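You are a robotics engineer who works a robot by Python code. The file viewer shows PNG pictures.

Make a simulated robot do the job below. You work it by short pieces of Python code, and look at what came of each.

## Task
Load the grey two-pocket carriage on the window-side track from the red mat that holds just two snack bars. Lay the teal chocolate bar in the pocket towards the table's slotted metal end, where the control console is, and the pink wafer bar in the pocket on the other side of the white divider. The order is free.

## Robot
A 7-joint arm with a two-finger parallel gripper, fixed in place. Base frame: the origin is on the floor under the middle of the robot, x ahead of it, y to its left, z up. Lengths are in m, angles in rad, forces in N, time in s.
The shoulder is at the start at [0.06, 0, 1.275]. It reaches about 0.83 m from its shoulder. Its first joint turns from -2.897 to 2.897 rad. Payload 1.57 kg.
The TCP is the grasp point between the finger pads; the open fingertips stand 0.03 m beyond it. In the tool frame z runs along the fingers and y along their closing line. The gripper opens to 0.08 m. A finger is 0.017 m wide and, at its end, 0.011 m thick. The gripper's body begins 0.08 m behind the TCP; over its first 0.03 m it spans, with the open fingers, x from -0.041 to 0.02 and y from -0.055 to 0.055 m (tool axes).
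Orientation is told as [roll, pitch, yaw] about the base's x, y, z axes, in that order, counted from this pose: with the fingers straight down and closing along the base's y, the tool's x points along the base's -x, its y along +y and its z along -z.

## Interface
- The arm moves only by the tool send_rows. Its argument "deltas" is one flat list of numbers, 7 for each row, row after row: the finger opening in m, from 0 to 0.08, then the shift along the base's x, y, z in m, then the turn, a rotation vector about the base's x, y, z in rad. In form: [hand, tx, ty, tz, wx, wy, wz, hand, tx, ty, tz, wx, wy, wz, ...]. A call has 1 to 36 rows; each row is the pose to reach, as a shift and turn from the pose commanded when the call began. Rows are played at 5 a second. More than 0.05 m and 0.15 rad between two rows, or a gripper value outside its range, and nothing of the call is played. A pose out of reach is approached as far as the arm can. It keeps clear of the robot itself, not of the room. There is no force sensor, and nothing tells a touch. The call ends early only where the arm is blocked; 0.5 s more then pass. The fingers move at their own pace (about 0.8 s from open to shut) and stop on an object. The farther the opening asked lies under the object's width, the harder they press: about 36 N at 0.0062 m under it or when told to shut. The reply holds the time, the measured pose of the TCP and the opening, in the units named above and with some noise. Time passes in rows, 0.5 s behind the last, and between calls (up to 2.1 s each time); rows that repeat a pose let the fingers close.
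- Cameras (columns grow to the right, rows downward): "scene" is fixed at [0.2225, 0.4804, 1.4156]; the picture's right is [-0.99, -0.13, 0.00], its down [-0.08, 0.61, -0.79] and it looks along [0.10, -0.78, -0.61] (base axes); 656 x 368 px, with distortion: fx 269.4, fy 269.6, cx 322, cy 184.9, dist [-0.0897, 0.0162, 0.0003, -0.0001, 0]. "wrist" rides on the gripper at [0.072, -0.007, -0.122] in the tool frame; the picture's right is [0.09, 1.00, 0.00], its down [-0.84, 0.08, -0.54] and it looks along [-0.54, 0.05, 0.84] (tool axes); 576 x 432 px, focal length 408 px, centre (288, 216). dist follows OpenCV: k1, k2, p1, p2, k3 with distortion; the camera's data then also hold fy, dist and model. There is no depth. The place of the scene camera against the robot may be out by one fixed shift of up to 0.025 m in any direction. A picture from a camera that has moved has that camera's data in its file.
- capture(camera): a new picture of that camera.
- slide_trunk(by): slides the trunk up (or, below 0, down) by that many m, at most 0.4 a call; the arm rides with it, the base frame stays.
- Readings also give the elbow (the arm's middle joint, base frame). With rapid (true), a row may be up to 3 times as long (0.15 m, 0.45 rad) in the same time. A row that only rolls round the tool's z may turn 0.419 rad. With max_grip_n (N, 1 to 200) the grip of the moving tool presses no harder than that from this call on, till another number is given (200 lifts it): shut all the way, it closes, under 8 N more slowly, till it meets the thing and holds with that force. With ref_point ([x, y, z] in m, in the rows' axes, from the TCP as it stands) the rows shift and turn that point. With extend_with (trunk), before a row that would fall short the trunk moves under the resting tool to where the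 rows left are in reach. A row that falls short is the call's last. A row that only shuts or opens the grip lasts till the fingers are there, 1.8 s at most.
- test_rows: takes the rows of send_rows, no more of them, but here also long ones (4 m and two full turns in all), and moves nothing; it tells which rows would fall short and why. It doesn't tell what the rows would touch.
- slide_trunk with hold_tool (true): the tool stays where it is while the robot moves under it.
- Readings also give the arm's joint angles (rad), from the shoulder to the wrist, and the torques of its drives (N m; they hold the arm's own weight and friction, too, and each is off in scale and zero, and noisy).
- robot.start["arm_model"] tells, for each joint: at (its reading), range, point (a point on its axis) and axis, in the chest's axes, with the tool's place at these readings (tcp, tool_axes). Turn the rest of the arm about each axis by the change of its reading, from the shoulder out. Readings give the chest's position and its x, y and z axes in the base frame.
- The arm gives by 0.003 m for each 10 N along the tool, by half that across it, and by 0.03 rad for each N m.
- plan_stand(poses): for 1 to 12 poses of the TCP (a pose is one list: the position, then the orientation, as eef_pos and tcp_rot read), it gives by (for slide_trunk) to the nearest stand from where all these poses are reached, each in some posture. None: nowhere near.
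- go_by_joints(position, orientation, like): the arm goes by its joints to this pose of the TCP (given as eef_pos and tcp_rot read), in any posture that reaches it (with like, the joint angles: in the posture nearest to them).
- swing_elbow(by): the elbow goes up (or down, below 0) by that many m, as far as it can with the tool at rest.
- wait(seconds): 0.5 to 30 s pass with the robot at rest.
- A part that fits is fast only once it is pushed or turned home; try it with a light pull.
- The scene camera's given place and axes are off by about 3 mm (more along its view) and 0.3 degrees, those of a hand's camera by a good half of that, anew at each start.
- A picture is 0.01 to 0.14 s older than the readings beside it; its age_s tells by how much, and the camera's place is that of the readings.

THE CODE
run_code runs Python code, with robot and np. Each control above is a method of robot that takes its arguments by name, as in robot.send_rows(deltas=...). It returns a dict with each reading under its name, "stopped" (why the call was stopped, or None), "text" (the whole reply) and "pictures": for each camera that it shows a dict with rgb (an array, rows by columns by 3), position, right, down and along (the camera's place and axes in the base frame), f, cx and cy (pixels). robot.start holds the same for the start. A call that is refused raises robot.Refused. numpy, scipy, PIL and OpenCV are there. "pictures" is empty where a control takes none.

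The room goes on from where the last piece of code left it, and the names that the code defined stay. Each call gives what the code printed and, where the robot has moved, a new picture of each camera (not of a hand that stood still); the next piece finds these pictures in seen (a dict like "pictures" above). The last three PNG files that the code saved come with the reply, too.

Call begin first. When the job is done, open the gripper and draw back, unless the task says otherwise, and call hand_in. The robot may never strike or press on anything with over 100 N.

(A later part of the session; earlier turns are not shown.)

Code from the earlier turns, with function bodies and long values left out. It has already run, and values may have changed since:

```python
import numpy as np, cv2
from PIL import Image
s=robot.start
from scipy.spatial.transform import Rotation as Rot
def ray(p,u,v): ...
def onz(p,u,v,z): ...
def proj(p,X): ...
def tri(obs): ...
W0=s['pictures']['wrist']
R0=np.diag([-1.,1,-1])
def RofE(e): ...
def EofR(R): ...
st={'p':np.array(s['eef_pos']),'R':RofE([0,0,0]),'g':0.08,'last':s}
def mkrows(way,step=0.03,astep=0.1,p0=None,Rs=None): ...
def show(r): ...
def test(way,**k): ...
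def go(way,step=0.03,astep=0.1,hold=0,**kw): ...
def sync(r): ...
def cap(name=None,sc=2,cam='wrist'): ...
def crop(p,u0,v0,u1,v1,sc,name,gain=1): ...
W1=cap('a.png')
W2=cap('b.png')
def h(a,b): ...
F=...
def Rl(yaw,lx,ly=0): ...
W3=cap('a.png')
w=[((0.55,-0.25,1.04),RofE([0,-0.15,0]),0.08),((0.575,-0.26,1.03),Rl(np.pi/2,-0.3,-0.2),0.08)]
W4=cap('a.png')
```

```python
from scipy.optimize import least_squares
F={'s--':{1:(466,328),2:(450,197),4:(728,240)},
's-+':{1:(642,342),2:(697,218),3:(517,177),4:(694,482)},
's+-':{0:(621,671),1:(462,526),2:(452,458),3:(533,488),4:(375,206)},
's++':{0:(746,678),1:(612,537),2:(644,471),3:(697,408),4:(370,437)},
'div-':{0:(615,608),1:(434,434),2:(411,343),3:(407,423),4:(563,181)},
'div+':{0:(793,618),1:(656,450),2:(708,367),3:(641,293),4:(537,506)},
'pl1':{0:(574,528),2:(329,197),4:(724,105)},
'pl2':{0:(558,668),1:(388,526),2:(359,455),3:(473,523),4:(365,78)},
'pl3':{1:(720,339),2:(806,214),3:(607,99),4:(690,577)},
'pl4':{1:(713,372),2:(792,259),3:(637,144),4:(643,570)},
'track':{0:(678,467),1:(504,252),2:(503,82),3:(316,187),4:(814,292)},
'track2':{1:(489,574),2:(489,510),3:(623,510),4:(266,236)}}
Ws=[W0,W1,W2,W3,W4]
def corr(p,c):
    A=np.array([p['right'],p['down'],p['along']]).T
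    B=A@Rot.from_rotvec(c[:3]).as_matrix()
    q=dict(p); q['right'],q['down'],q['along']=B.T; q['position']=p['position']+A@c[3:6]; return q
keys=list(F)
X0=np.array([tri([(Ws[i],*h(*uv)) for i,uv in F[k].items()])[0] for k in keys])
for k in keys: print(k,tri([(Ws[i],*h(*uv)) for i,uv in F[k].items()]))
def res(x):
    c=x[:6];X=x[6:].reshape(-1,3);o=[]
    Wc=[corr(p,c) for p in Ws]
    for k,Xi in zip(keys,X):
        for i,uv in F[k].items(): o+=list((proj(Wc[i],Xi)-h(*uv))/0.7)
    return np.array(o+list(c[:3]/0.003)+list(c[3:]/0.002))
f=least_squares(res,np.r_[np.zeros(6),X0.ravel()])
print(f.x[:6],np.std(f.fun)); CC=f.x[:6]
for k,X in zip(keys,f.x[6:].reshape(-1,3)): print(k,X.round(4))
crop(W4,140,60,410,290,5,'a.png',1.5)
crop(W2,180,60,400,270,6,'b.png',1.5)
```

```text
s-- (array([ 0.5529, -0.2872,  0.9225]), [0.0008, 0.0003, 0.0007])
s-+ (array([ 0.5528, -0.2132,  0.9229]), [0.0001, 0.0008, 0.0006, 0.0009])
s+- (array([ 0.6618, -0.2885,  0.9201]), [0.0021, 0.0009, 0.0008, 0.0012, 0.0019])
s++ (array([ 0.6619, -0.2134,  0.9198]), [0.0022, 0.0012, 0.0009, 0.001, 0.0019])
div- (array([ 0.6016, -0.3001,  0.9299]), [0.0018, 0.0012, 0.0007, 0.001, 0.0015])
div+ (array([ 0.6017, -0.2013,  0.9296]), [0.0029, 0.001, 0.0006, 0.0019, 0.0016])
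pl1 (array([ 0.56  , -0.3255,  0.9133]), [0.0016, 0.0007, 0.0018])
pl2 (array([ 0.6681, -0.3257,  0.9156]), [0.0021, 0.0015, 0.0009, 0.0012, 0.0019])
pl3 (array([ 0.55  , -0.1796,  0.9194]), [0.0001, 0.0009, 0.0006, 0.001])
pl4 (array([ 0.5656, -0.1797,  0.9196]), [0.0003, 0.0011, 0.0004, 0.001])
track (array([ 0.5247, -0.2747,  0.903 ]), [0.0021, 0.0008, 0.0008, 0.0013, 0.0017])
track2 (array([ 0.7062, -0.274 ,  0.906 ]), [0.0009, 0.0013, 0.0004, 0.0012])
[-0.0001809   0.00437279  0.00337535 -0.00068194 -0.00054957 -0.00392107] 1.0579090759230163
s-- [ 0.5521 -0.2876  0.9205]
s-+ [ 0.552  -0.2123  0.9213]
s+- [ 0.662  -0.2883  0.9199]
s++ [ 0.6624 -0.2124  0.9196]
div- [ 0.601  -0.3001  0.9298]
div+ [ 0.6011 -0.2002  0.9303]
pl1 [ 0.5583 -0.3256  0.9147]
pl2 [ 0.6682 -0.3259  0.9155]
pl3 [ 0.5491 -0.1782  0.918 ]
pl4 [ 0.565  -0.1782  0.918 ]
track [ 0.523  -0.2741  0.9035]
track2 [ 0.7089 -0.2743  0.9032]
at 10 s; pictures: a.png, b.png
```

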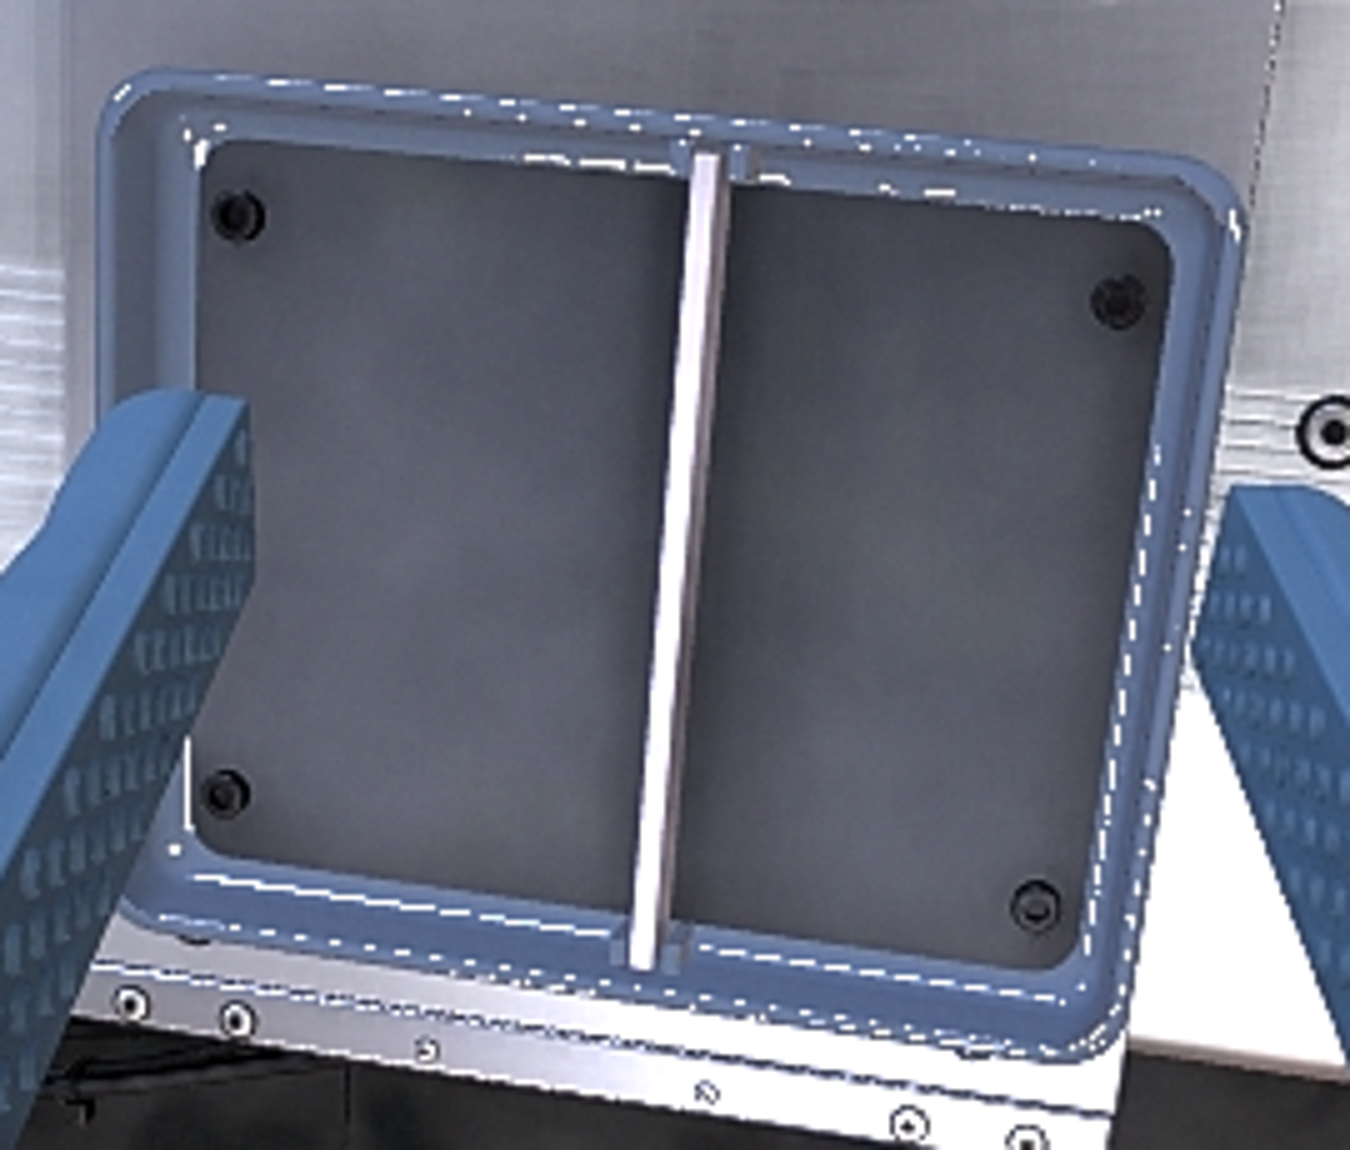

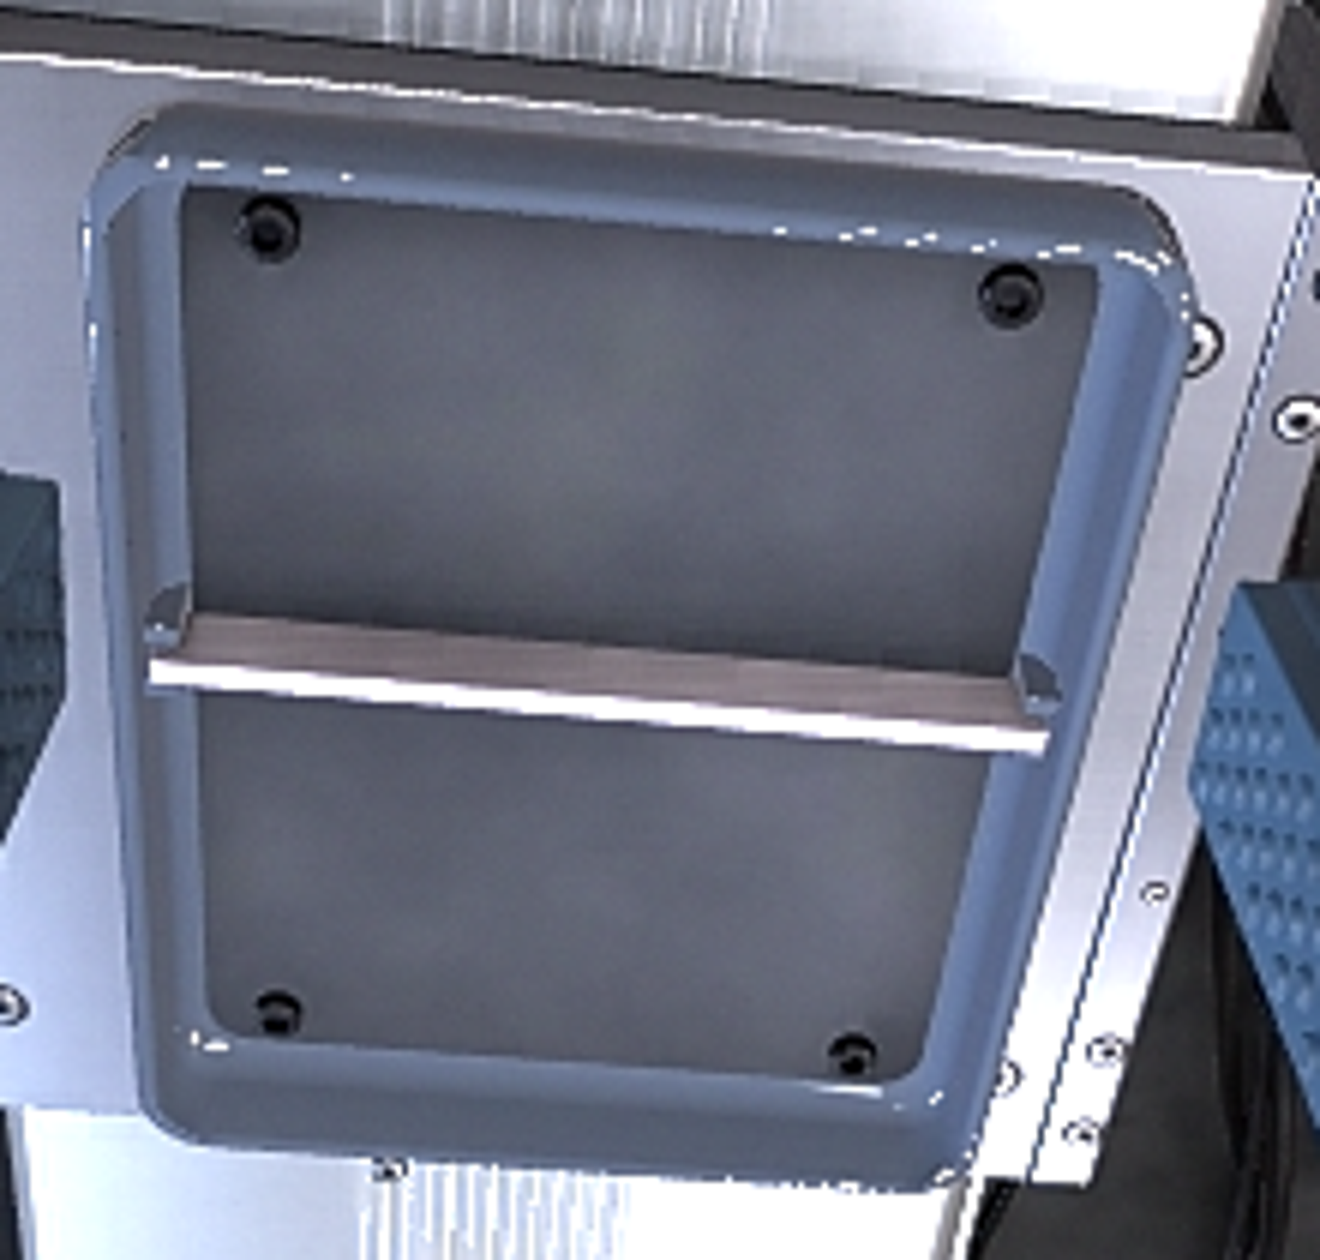

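```python
from PIL import ImageDraw
def rect(p,x0,x1,y0,y1,z,res=0.0002,gain=1,grid=0.01):
    # image: right=+x, up=+y
    xs=np.arange(x0,x1,res);ys=np.arange(y1,y0,-res)
    X,Y=np.meshgrid(xs,ys);r=np.stack([X,Y,np.full_like(X,z)],-1)-p['position']
    u=p['cx']+p['f']*(r@p['right'])/(r@p['along']);v=p['cy']+p['f']*(r@p['down'])/(r@p['along'])
    im=cv2.remap(p['rgb'],u.astype(np.float32),v.astype(np.float32),cv2.INTER_CUBIC)
    im=Image.fromarray(np.clip(im.astype(float)*gain,0,255).astype(np.uint8));d=ImageDraw.Draw(im,'RGBA')
    if grid:
      for x in np.arange(np.ceil(x0/grid-1e-6)*grid,x1,grid):
        d.line([((x-x0)/res,0),((x-x0)/res,im.size[1])],fill=(255,255,0,60));d.text(((x-x0)/res+2,2),'%.2f'%x,fill=(255,255,0))
      for y in np.arange(np.ceil(y0/grid-1e-6)*grid,y1,grid):
        d.line([(0,(y1-y)/res),(im.size[0],(y1-y)/res)],fill=(255,255,0,60));d.text((2,(y1-y)/res+2),'%.2f'%y,fill=(255,255,0))
    return im
def side(ims,name):
    W=sum(i.size[0] for i in ims);H=max(i.size[1] for i in ims);o=Image.new('RGB',(W,H));x=0
    for i in ims:o.paste(i,(x,0));x+=i.size[0]
    o.save(name)
side([rect(corr(W,CC),0.52,0.69,-0.32,-0.18,0.92,gain=1.4) for W in (W4,W2)],'a.png')
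side([rect(corr(W,CC),0.52,0.69,-0.32,-0.18,0.934,gain=1.4) for W in (W4,W2)],'b.png')
w=[((0.48,-0.15,1.05),RofE([0,0,0.8]),0.08),((0.37,0.07,0.98),RofE([0,0,0]),0.08)]
test(w)
```

```text
every row is in reach
at 10 s; pictures: scene, wrist, a.png, b.png
```

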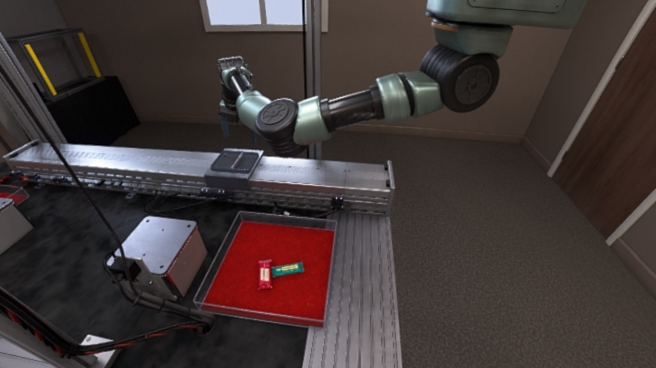

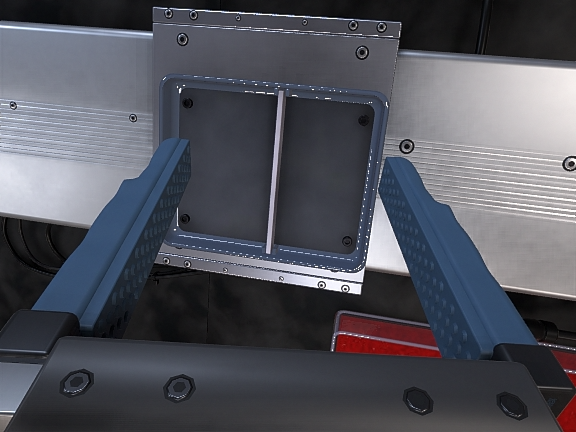

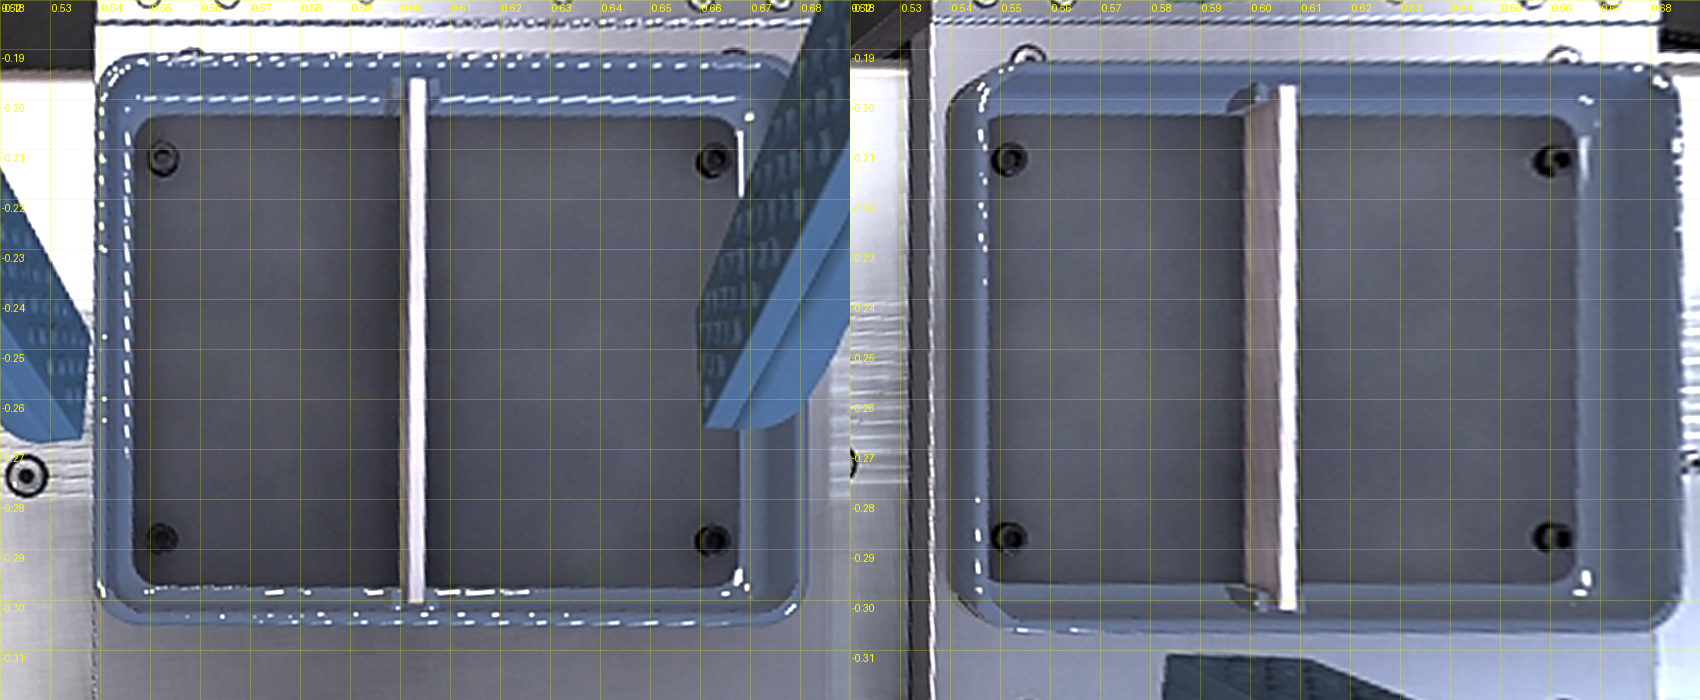

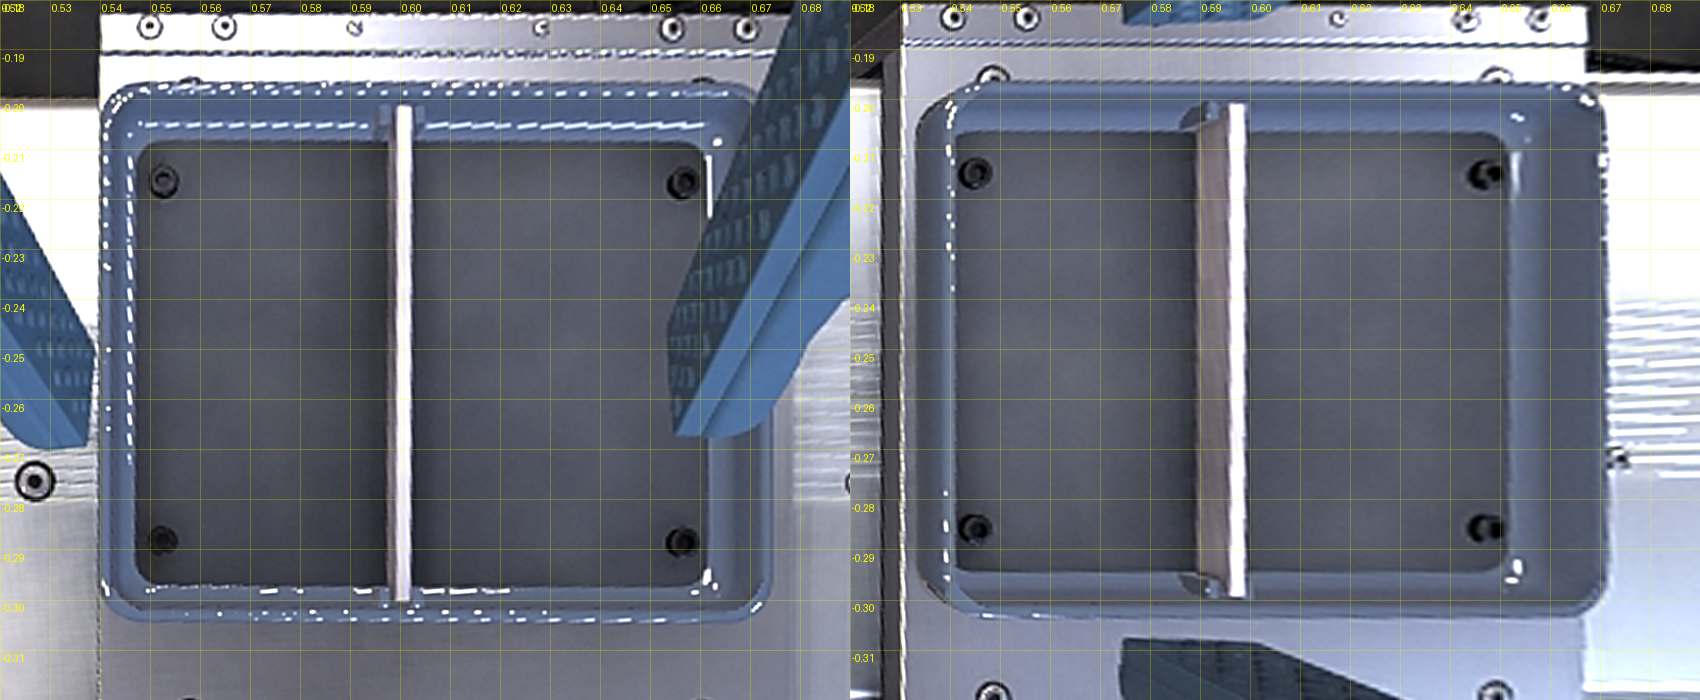

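```python
r=go(w,hold=2)
B1=cap('a.png')
```

```text
t 14.3 pos [0.3711, 0.069, 0.9836] rot [-0.001, -0.002, -0.006] open 0.0799 stop None
  q [-1.358, 1.302, 1.744, 2.182, -1.251, -1.587, -0.838] elbow [0.1475, 0.2765, 1.2157] chest z 1.2973 tau [0.46, 7.66, -4.16, 1.11, 0.06, -0.13, -0.13]
at 14 s; pictures: scene, wrist, a.png
```

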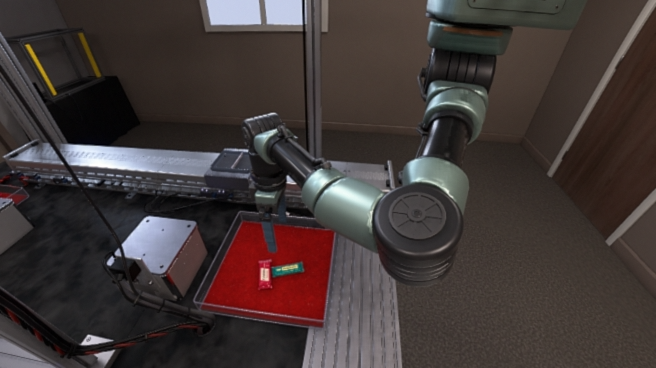

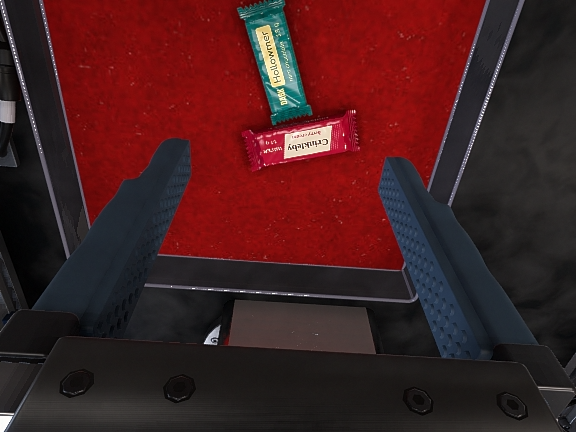

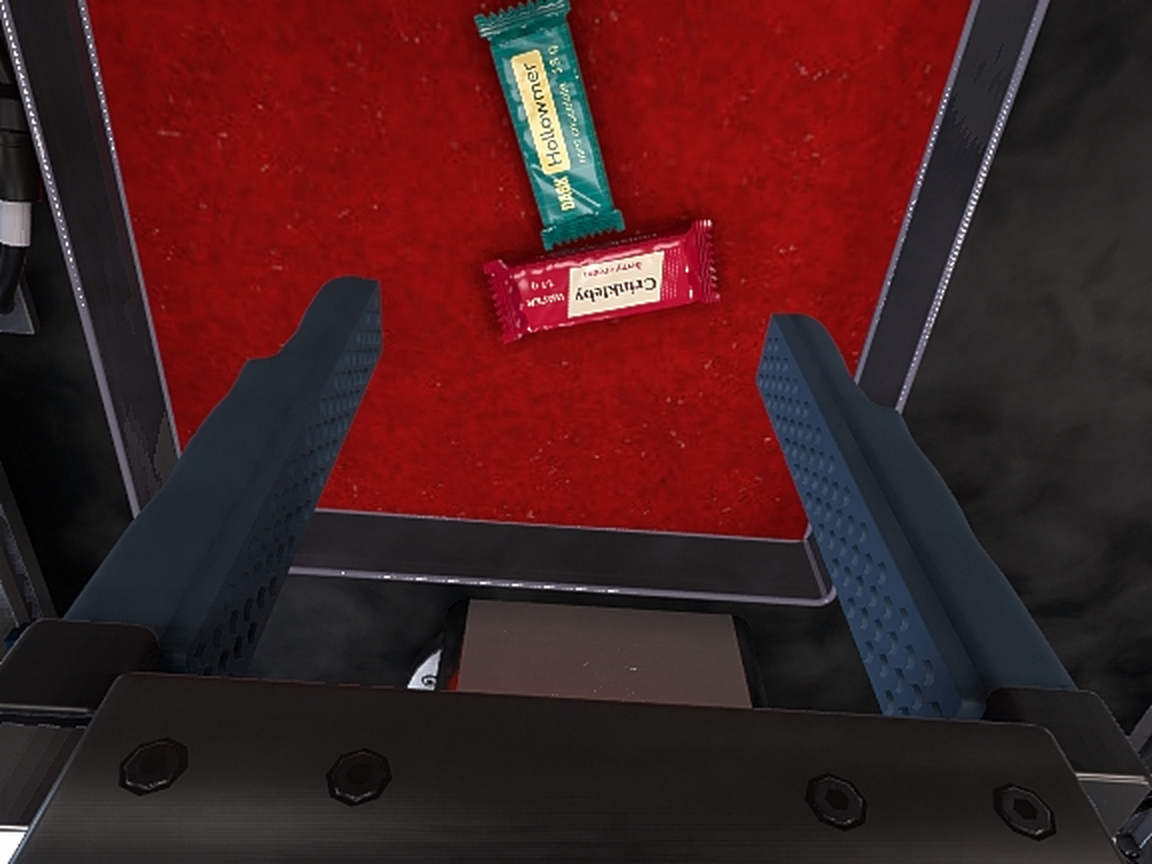

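```python
r=go([((0.36,0.075,0.89),RofE([0,0,0]),0.08)],hold=2)
B2=cap('a.png')
w=[((0.39,0.05,0.89),RofE([0,0,1.4]),0.08)]
test(w); r=go(w,hold=2)
B3=cap('b.png')
```

```text
t 15.6 pos [0.3601, 0.0765, 0.8919] rot [-0.001, -0.002, -0.006] open 0.0799 stop None
  q [-1.405, 1.187, 1.981, 2.063, -1.035, -1.421, -0.777] elbow [0.1317, 0.264, 1.1751] chest z 1.2993 tau [1.04, 6.84, -4.06, 2.45, 0.04, -0.2, -0.18]
every row is in reach
t 18.9 pos [0.3912, 0.0513, 0.8911] rot [0.005, -0.003, 1.398] open 0.0799 stop None
  q [-1.342, 0.881, 1.763, 1.972, -0.866, -1.689, -2.056] elbow [0.1411, 0.2182, 1.1017] chest z 1.2977 tau [0.27, 6.42, -3.55, 2.98, -0.02, -0.14, -0.08]
at 19 s; pictures: scene, wrist, a.png, b.png
```

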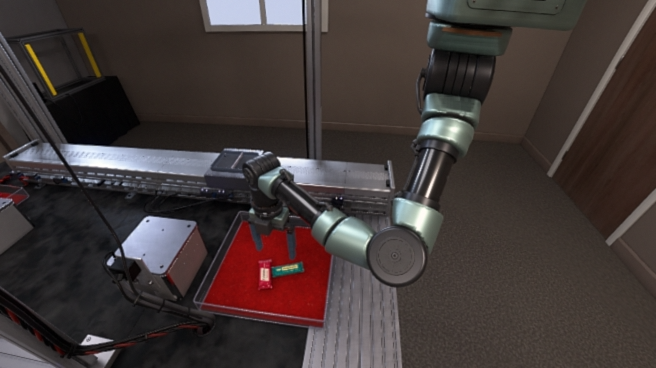

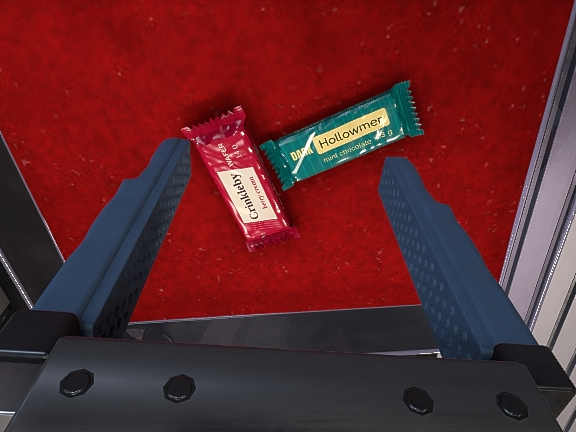

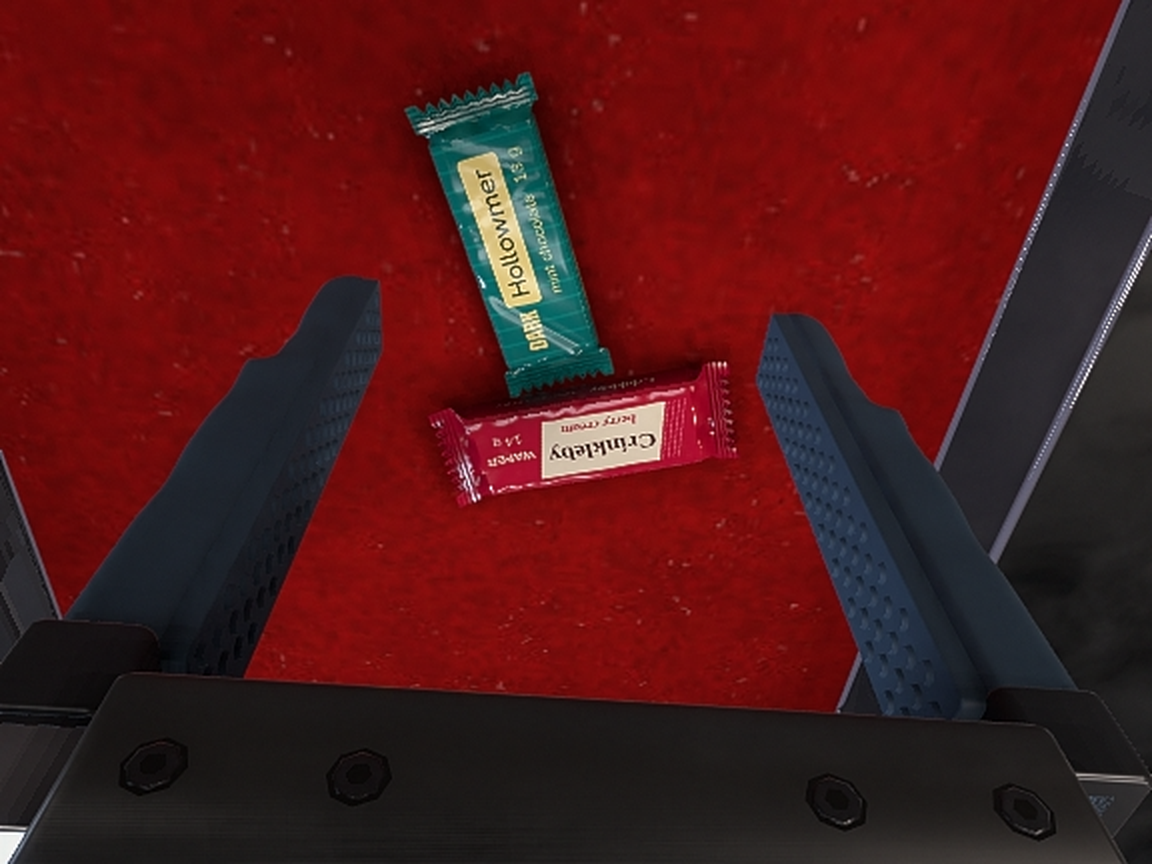

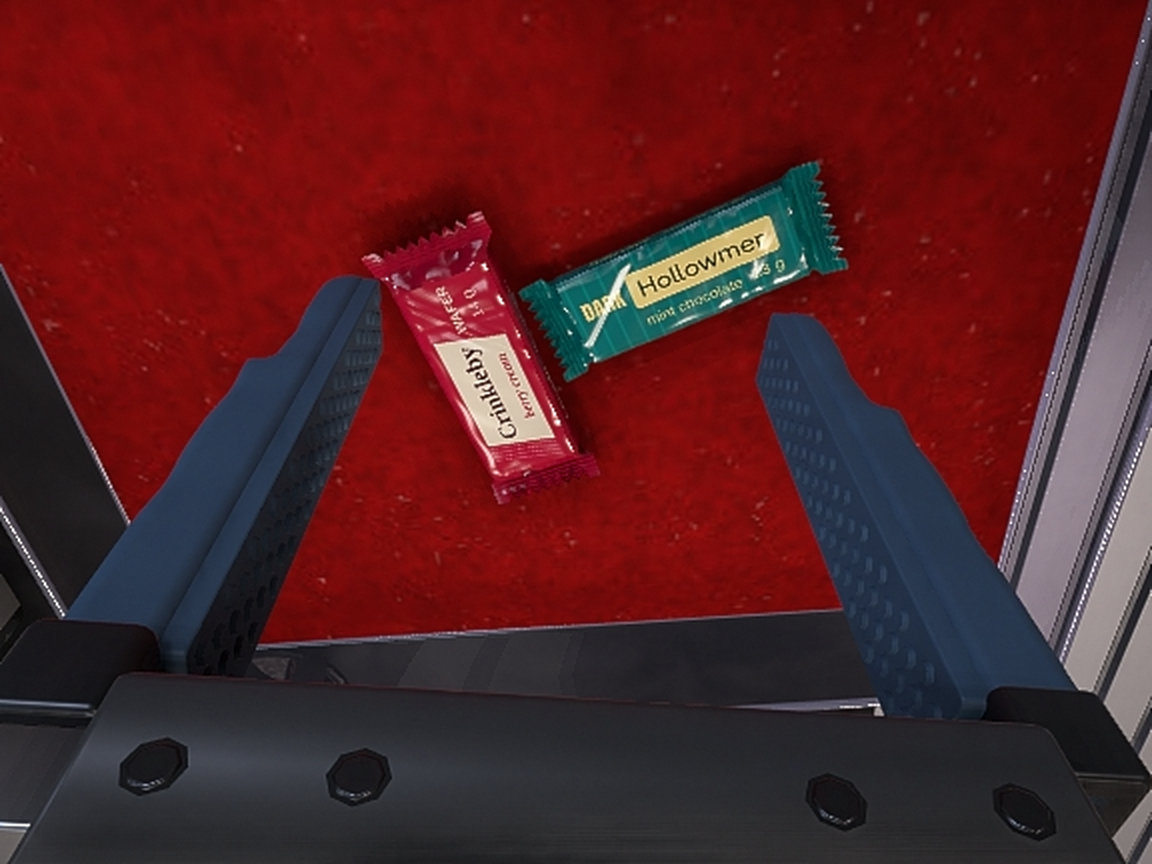

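```python
def patch(p,c,z,hx,hy,ang=0,res=0.0004):
    a,b=np.meshgrid(np.arange(-hx,hx,res),np.arange(-hy,hy,res))
    X=c[0]+a*np.cos(ang)-b*np.sin(ang);Y=c[1]+a*np.sin(ang)+b*np.cos(ang)
    r=np.stack([X,Y,np.full_like(X,z)],-1)-p['position']
    u=p['cx']+p['f']*(r@p['right'])/(r@p['along']);v=p['cy']+p['f']*(r@p['down'])/(r@p['along'])
    g=cv2.remap(p['rgb'].astype(np.float32).mean(2),u.astype(np.float32),v.astype(np.float32),cv2.INTER_CUBIC)
    return cv2.GaussianBlur(g,(0,0),1)-cv2.GaussianBlur(g,(0,0),8)
def sweep(pa,pb,c,hx,hy,ang=0,zs=np.arange(0.78,0.84,0.0005)):
    sc=[np.corrcoef(patch(pa,c,z,hx,hy,ang).ravel(),patch(pb,c,z,hx,hy,ang).ravel())[0,1] for z in zs]
    i=int(np.argmax(sc));return round(zs[i],4),round(sc[i],2)
for cc in (CC*0,CC):
    b1,b2,b3=[corr(p,cc) for p in (B1,B2,B3)]
    print('teal lab',tri([(b2,*h(498,228)),(b3,*h(704,262))]),'pink lab',tri([(b2,*h(541,422)),(b3,*h(505,334))]),tri([(b2,*h(661,460)),(b3,*h(489,447))]))
    print('teal fins',tri([(b2,*h(404,110)),(b3,*h(820,161))]),tri([(b2,*h(529,72)),(b3,*h(848,268))]),tri([(b2,*h(510,397)),(b3,*h(519,291))]),tri([(b2,*h(613,373)),(b3,*h(567,381))]))
    print('pink fins',tri([(b2,*h(429,417)),(b3,*h(481,211))]),tri([(b2,*h(461,505)),(b3,*h(362,258))]),tri([(b2,*h(727,362)),(b3,*h(600,474))]),tri([(b2,*h(737,456)),(b3,*h(499,503))]))
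    for nm,c,hx,hy in [('teal',(0.367,0.075),0.015,0.008),('pink',(0.42,0.095),0.008,0.015),('mat',(0.36,0.13),0.025,0.02),('mat',(0.36,0.03),0.025,0.015),('mat',(0.40,0.15),0.02,0.015)]:
        print(nm,sweep(b2,b3,c,hx,hy),sweep(b1,b3,c,hx,hy),sweep(b1,b2,c,hx,hy))
side([rect(corr(W,CC),0.31,0.47,0.03,0.15,0.812,gain=1.2) for W in (B2,B3)],'a.png')
```

```text
teal lab (array([0.3587, 0.057 , 0.8158]), [0.0006, 0.0006]) pink lab (array([0.4111, 0.0709, 0.8206]), [0.0002, 0.0002]) (array([0.4203, 0.1057, 0.8211]), [0.0002, 0.0002])
teal fins (array([0.3322, 0.0342, 0.8168]), [0.0001, 0.0001]) (array([0.3221, 0.0623, 0.815 ]), [0.0002, 0.0002]) (array([0.4067, 0.0616, 0.8154]), [0.0, 0.0]) (array([0.3967, 0.0895, 0.815 ]), [0.0001, 0.0001])
pink fins (array([0.4132, 0.0392, 0.8185]), [0.0002, 0.0002]) (array([0.4444, 0.0486, 0.8179]), [0.0, 0.0]) (array([0.3894, 0.1197, 0.8178]), [0.0002, 0.0002]) (array([0.4205, 0.1288, 0.8165]), [0.0003, 0.0003])
teal (np.float64(0.8165), np.float64(0.73)) (np.float64(0.8185), np.float64(0.41)) (np.float64(0.801), np.float64(0.6))
pink (np.float64(0.821), np.float64(0.82)) (np.float64(0.822), np.float64(0.62)) (np.float64(0.817), np.float64(0.91))
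mat (np.float64(0.808), np.float64(0.83)) (np.float64(0.8075), np.float64(0.9)) (np.float64(0.807), np.float64(0.81))
mat (np.float64(0.8125), np.float64(0.47)) (np.float64(0.813), np.float64(0.63)) (np.float64(0.8095), np.float64(0.57))
mat (np.float64(0.8115), np.float64(0.11)) (np.float64(0.808), np.float64(0.65)) (np.float64(0.8055), np.float64(0.03))
teal lab (array([0.3576, 0.0566, 0.814 ]), [0.0004, 0.0004]) pink lab (array([0.4113, 0.0708, 0.8187]), [0.0001, 0.0001]) (array([0.4208, 0.1065, 0.8194]), [0.0005, 0.0005])
teal fins (array([0.3304, 0.0334, 0.8151]), [0.0004, 0.0004]) (array([0.3201, 0.0621, 0.8134]), [0.0001, 0.0001]) (array([0.4068, 0.0613, 0.8134]), [0.0003, 0.0003]) (array([0.3966, 0.0899, 0.8132]), [0.0004, 0.0004])
pink fins (array([0.4135, 0.0384, 0.8164]), [0.0005, 0.0005]) (array([0.4455, 0.048 , 0.8158]), [0.0003, 0.0003]) (array([0.3891, 0.1208, 0.8162]), [0.0001, 0.0001]) (array([0.4211, 0.1302, 0.8147]), [0.0, 0.0])
teal (np.float64(0.8145), np.float64(0.72)) (np.float64(0.814), np.float64(0.47)) (np.float64(0.816), np.float64(0.68))
pink (np.float64(0.819), np.float64(0.66)) (np.float64(0.818), np.float64(0.75)) (np.float64(0.82), np.float64(0.93))
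mat (np.float64(0.806), np.float64(0.69)) (np.float64(0.805), np.float64(0.92)) (np.float64(0.8085), np.float64(0.63))
mat (np.float64(0.811), np.float64(0.52)) (np.float64(0.809), np.float64(0.66)) (np.float64(0.8145), np.float64(0.77))
mat (np.float64(0.81), np.float64(0.12)) (np.float64(0.805), np.float64(0.73)) (np.float64(0.8085), np.float64(-0.0))
at 19 s; pictures: a.png
```

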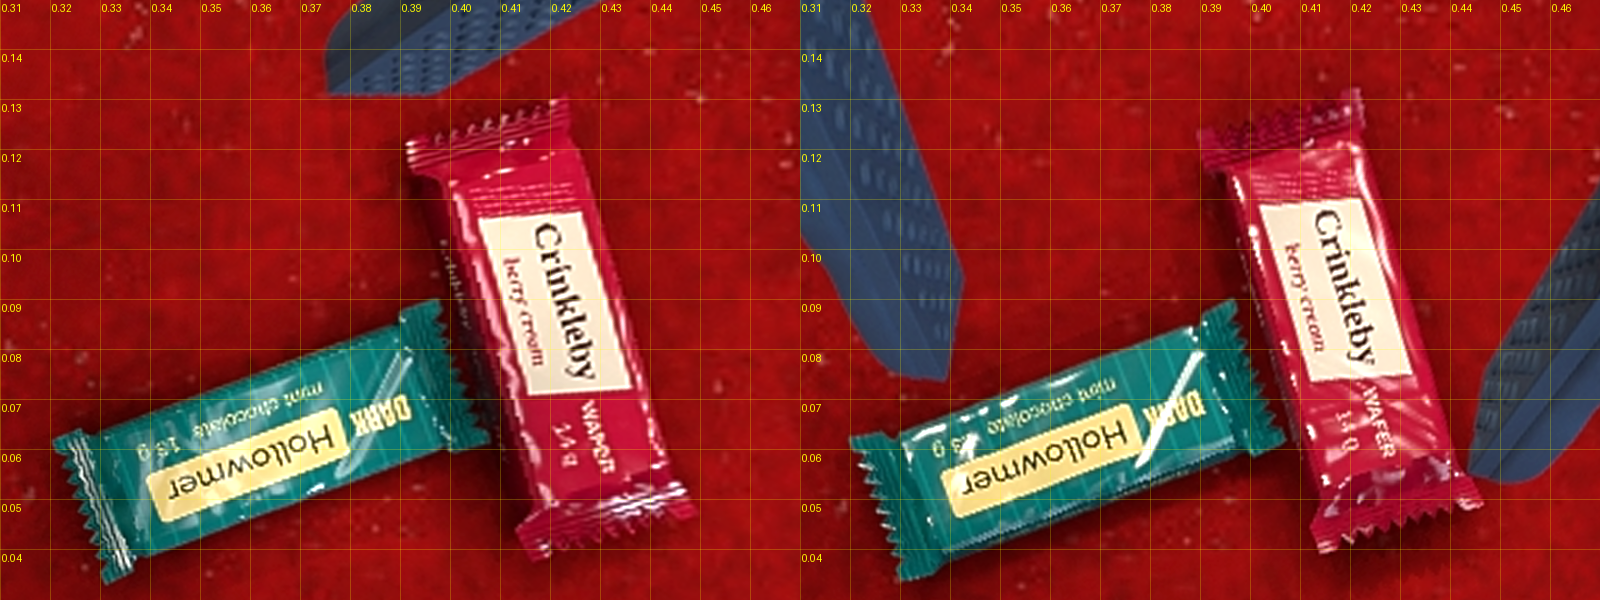

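```python
r=robot.capture(camera='wrist'); p=r['pictures']['wrist']
Rt=RofE(r['tcp_rot']); pt=np.array(r['eef_pos'])
print('cam in tool',Rt.T@(p['position']-pt),Rt.T@p['right'],Rt.T@p['down'],Rt.T@p['along'])
CT={'position':Rt.T@(p['position']-pt),'right':Rt.T@p['right'],'down':Rt.T@p['down'],'along':Rt.T@p['along'],'f':p['f'],'cx':p['cx'],'cy':p['cy']}
for cc in (CC*0,CC):
    c=corr(CT,cc)
    for nm,uv,y in [('L1',(379,280),-.04),('L2',(382,350),-.04),('R1',(772,314),.04),('R2',(757,380),.04)]:
        o,d=ray(c,*h(*uv)); print(nm,(o+d*(y-o[1])/d[1]).round(4),(o+d*(0.03-o[2])/d[2]).round(4))
crop(p,110,120,220,230,8,'a.png',2); crop(p,360,140,470,250,8,'b.png',2)
```

```text
Traceback (most recent call last):
  File "code13", line 3, in <module>
    Rt=RofE(r['tcp_rot']); pt=np.array(r['eef_pos'])
            ~^^^^^^^^^^^
KeyError: 'tcp_rot'
at 19 s; pictures: none, as the robot has not moved
```

```python
print(r.keys(), st['last']['pictures'].keys())
r=st['last']; p=B3
Rt=RofE(r['tcp_rot']); pt=np.array(r['eef_pos'])
print('cam in tool',Rt.T@(p['position']-pt),Rt.T@p['right'],Rt.T@p['down'],Rt.T@p['along'])
Rs_=RofE(s['tcp_rot']);print(Rs_.T@(W0['position']-s['eef_pos']),Rs_.T@W0['right'],Rs_.T@W0['down'],Rs_.T@W0['along'])
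CT={'position':Rt.T@(p['position']-pt),'right':Rt.T@p['right'],'down':Rt.T@p['down'],'along':Rt.T@p['along'],'f':p['f'],'cx':p['cx'],'cy':p['cy']}
for cc in (CC*0,CC):
    c=corr(CT,cc)
    for nm,uv,y in [('L1',(379,280),-.04),('L2',(382,350),-.04),('R1',(772,314),.04),('R2',(757,380),.04)]:
        o,d=ray(c,*h(*uv)); print(nm,(o+d*(y-o[1])/d[1]).round(4),(o+d*(0.03-o[2])/d[2]).round(4))
crop(p,110,120,220,230,8,'a.png',2); crop(p,360,140,470,250,8,'b.png',2)
```

```text
dict_keys(['stopped', 'text', 'taken', 'pictures']) dict_keys([])
cam in tool [ 0.07196331 -0.00724599 -0.12135418] [ 0.09336423  0.99569291 -0.0018017 ] [-0.83672477  0.07740842 -0.54221201] [-0.53966605  0.05216036  0.84029408]
[ 0.06979437 -0.00554679 -0.12300561] [0.09159585 0.9958071  0.00229581] [-0.83692268  0.07827872 -0.54172199] [-0.53955173  0.04769905  0.84054812]
L1 [ 0.0067 -0.04    0.0302] [ 0.0068 -0.04    0.03  ]
L2 [-0.0089 -0.04    0.0304] [-0.0087 -0.0399  0.03  ]
R1 [0.0051 0.04   0.0338] [0.0068 0.0388 0.03  ]
R2 [-0.0101  0.04    0.033 ] [-0.0085  0.0391  0.03  ]
L1 [ 0.0095 -0.04    0.0268] [ 0.0082 -0.0407  0.03  ]
L2 [-0.006 -0.04   0.027] [-0.0076 -0.0406  0.03  ]
R1 [0.0075 0.04   0.0309] [0.0079 0.0397 0.03  ]
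R2 [-0.0078  0.04    0.0302] [-0.0077  0.0399  0.03  ]
at 19 s; pictures: a.png, b.png
```

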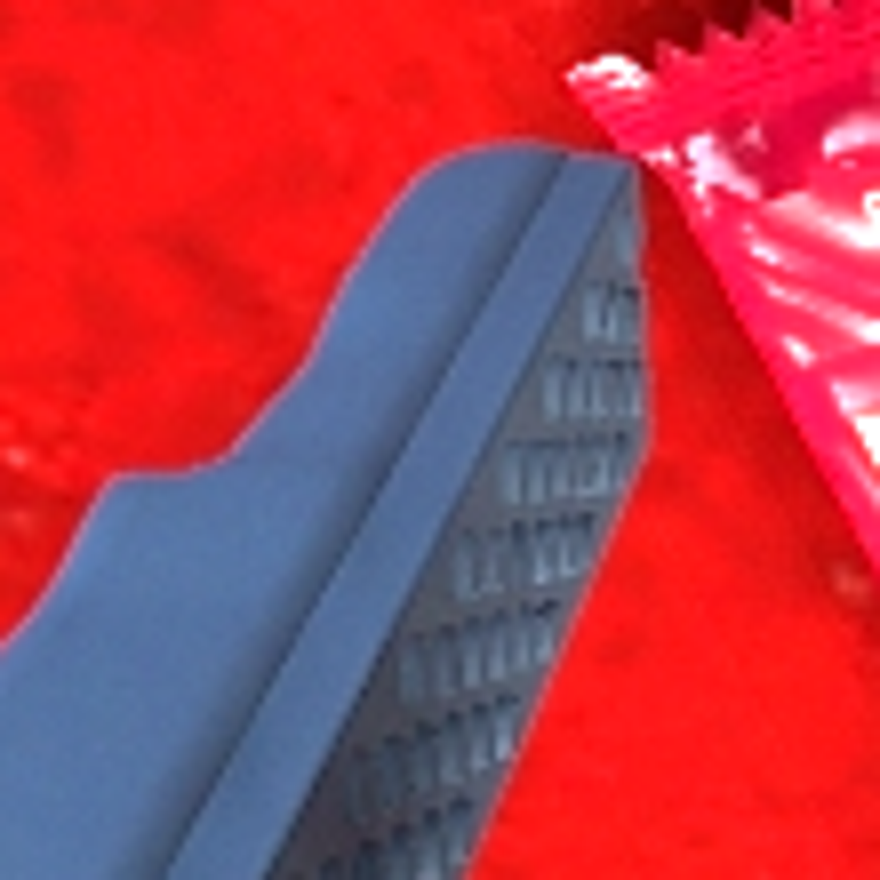

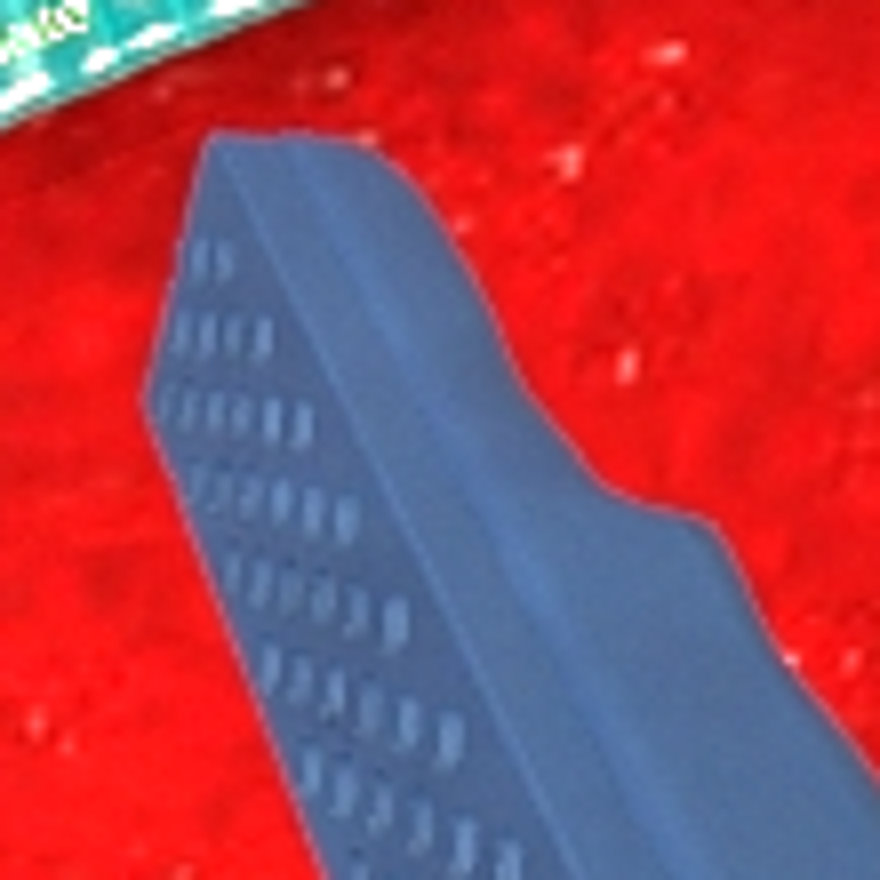

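```python
st['p']=st['p']+np.array([0.001,0.0006,0.0012])   # commanded pose was a little off my start reading
def Rg(yaw,lean,side=0):
    # lean about the closing axis (wrist away from the camera side); side: about the bar's long axis
    return Rot.from_euler('z',yaw).as_matrix()@Rot.from_euler('x',side).as_matrix()@Rot.from_euler('y',lean).as_matrix()@R0
def tip2tcp(T,R): return np.array(T,float)-0.03*R[:,2]
def tip(r=None):
    r=r or st['last']; return np.array(r['eef_pos'])+0.03*RofE(r['tcp_rot'])[:,2]
def wp(T,R,g): return (tip2tcp(T,R),R,g)
Rteal=Rg(np.radians(20),0.2); print(Rteal[:,2], Rg(np.pi/2,0.2)[:,2], Rg(np.pi/2,0.45,-0.1)[:,2])
Tt=np.array([0.3635,0.0617,0.81])
w=[wp(Tt+[0,0,0.035],Rteal,0.05)]
Rp=Rg(np.pi/2,0.2)
test(w+[wp(Tt,Rteal,0.05),wp(Tt+[0,0,0.18],Rteal,0.05),wp((0.572,-0.25,0.99),Rp,0.05),wp((0.572,-0.25,0.921),Rp,0.05)])
r=go([(st['p'],Rteal,0.05)]+w,hold=3); print(tip())
B4=cap('a.png')
side([rect(corr(B4,CC),0.31,0.47,0.02,0.15,0.8145,gain=1.2)],'b.png')
```

```text
[-0.1866881  -0.06794891 -0.98006658] [-4.41134531e-17 -1.98669331e-01 -9.80066578e-01] [ 0.08989471 -0.43496553 -0.89594862]
every row is in reach
t 22.2 pos [0.3684, 0.0628, 0.8753] rot [0.002, 0.198, 0.35] open 0.0498 stop None
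  q [-1.292, 1.042, 1.847, 1.838, -1.152, -1.587, -0.993] elbow [0.1588, 0.2371, 1.1388] chest z 1.2982 tau [1.18, 7.59, -4.21, 1.82, -0.27, -0.34, -0.2]
[0.36283595 0.06083284 0.8458862 ]
at 22 s; pictures: scene, wrist, a.png, b.png
```

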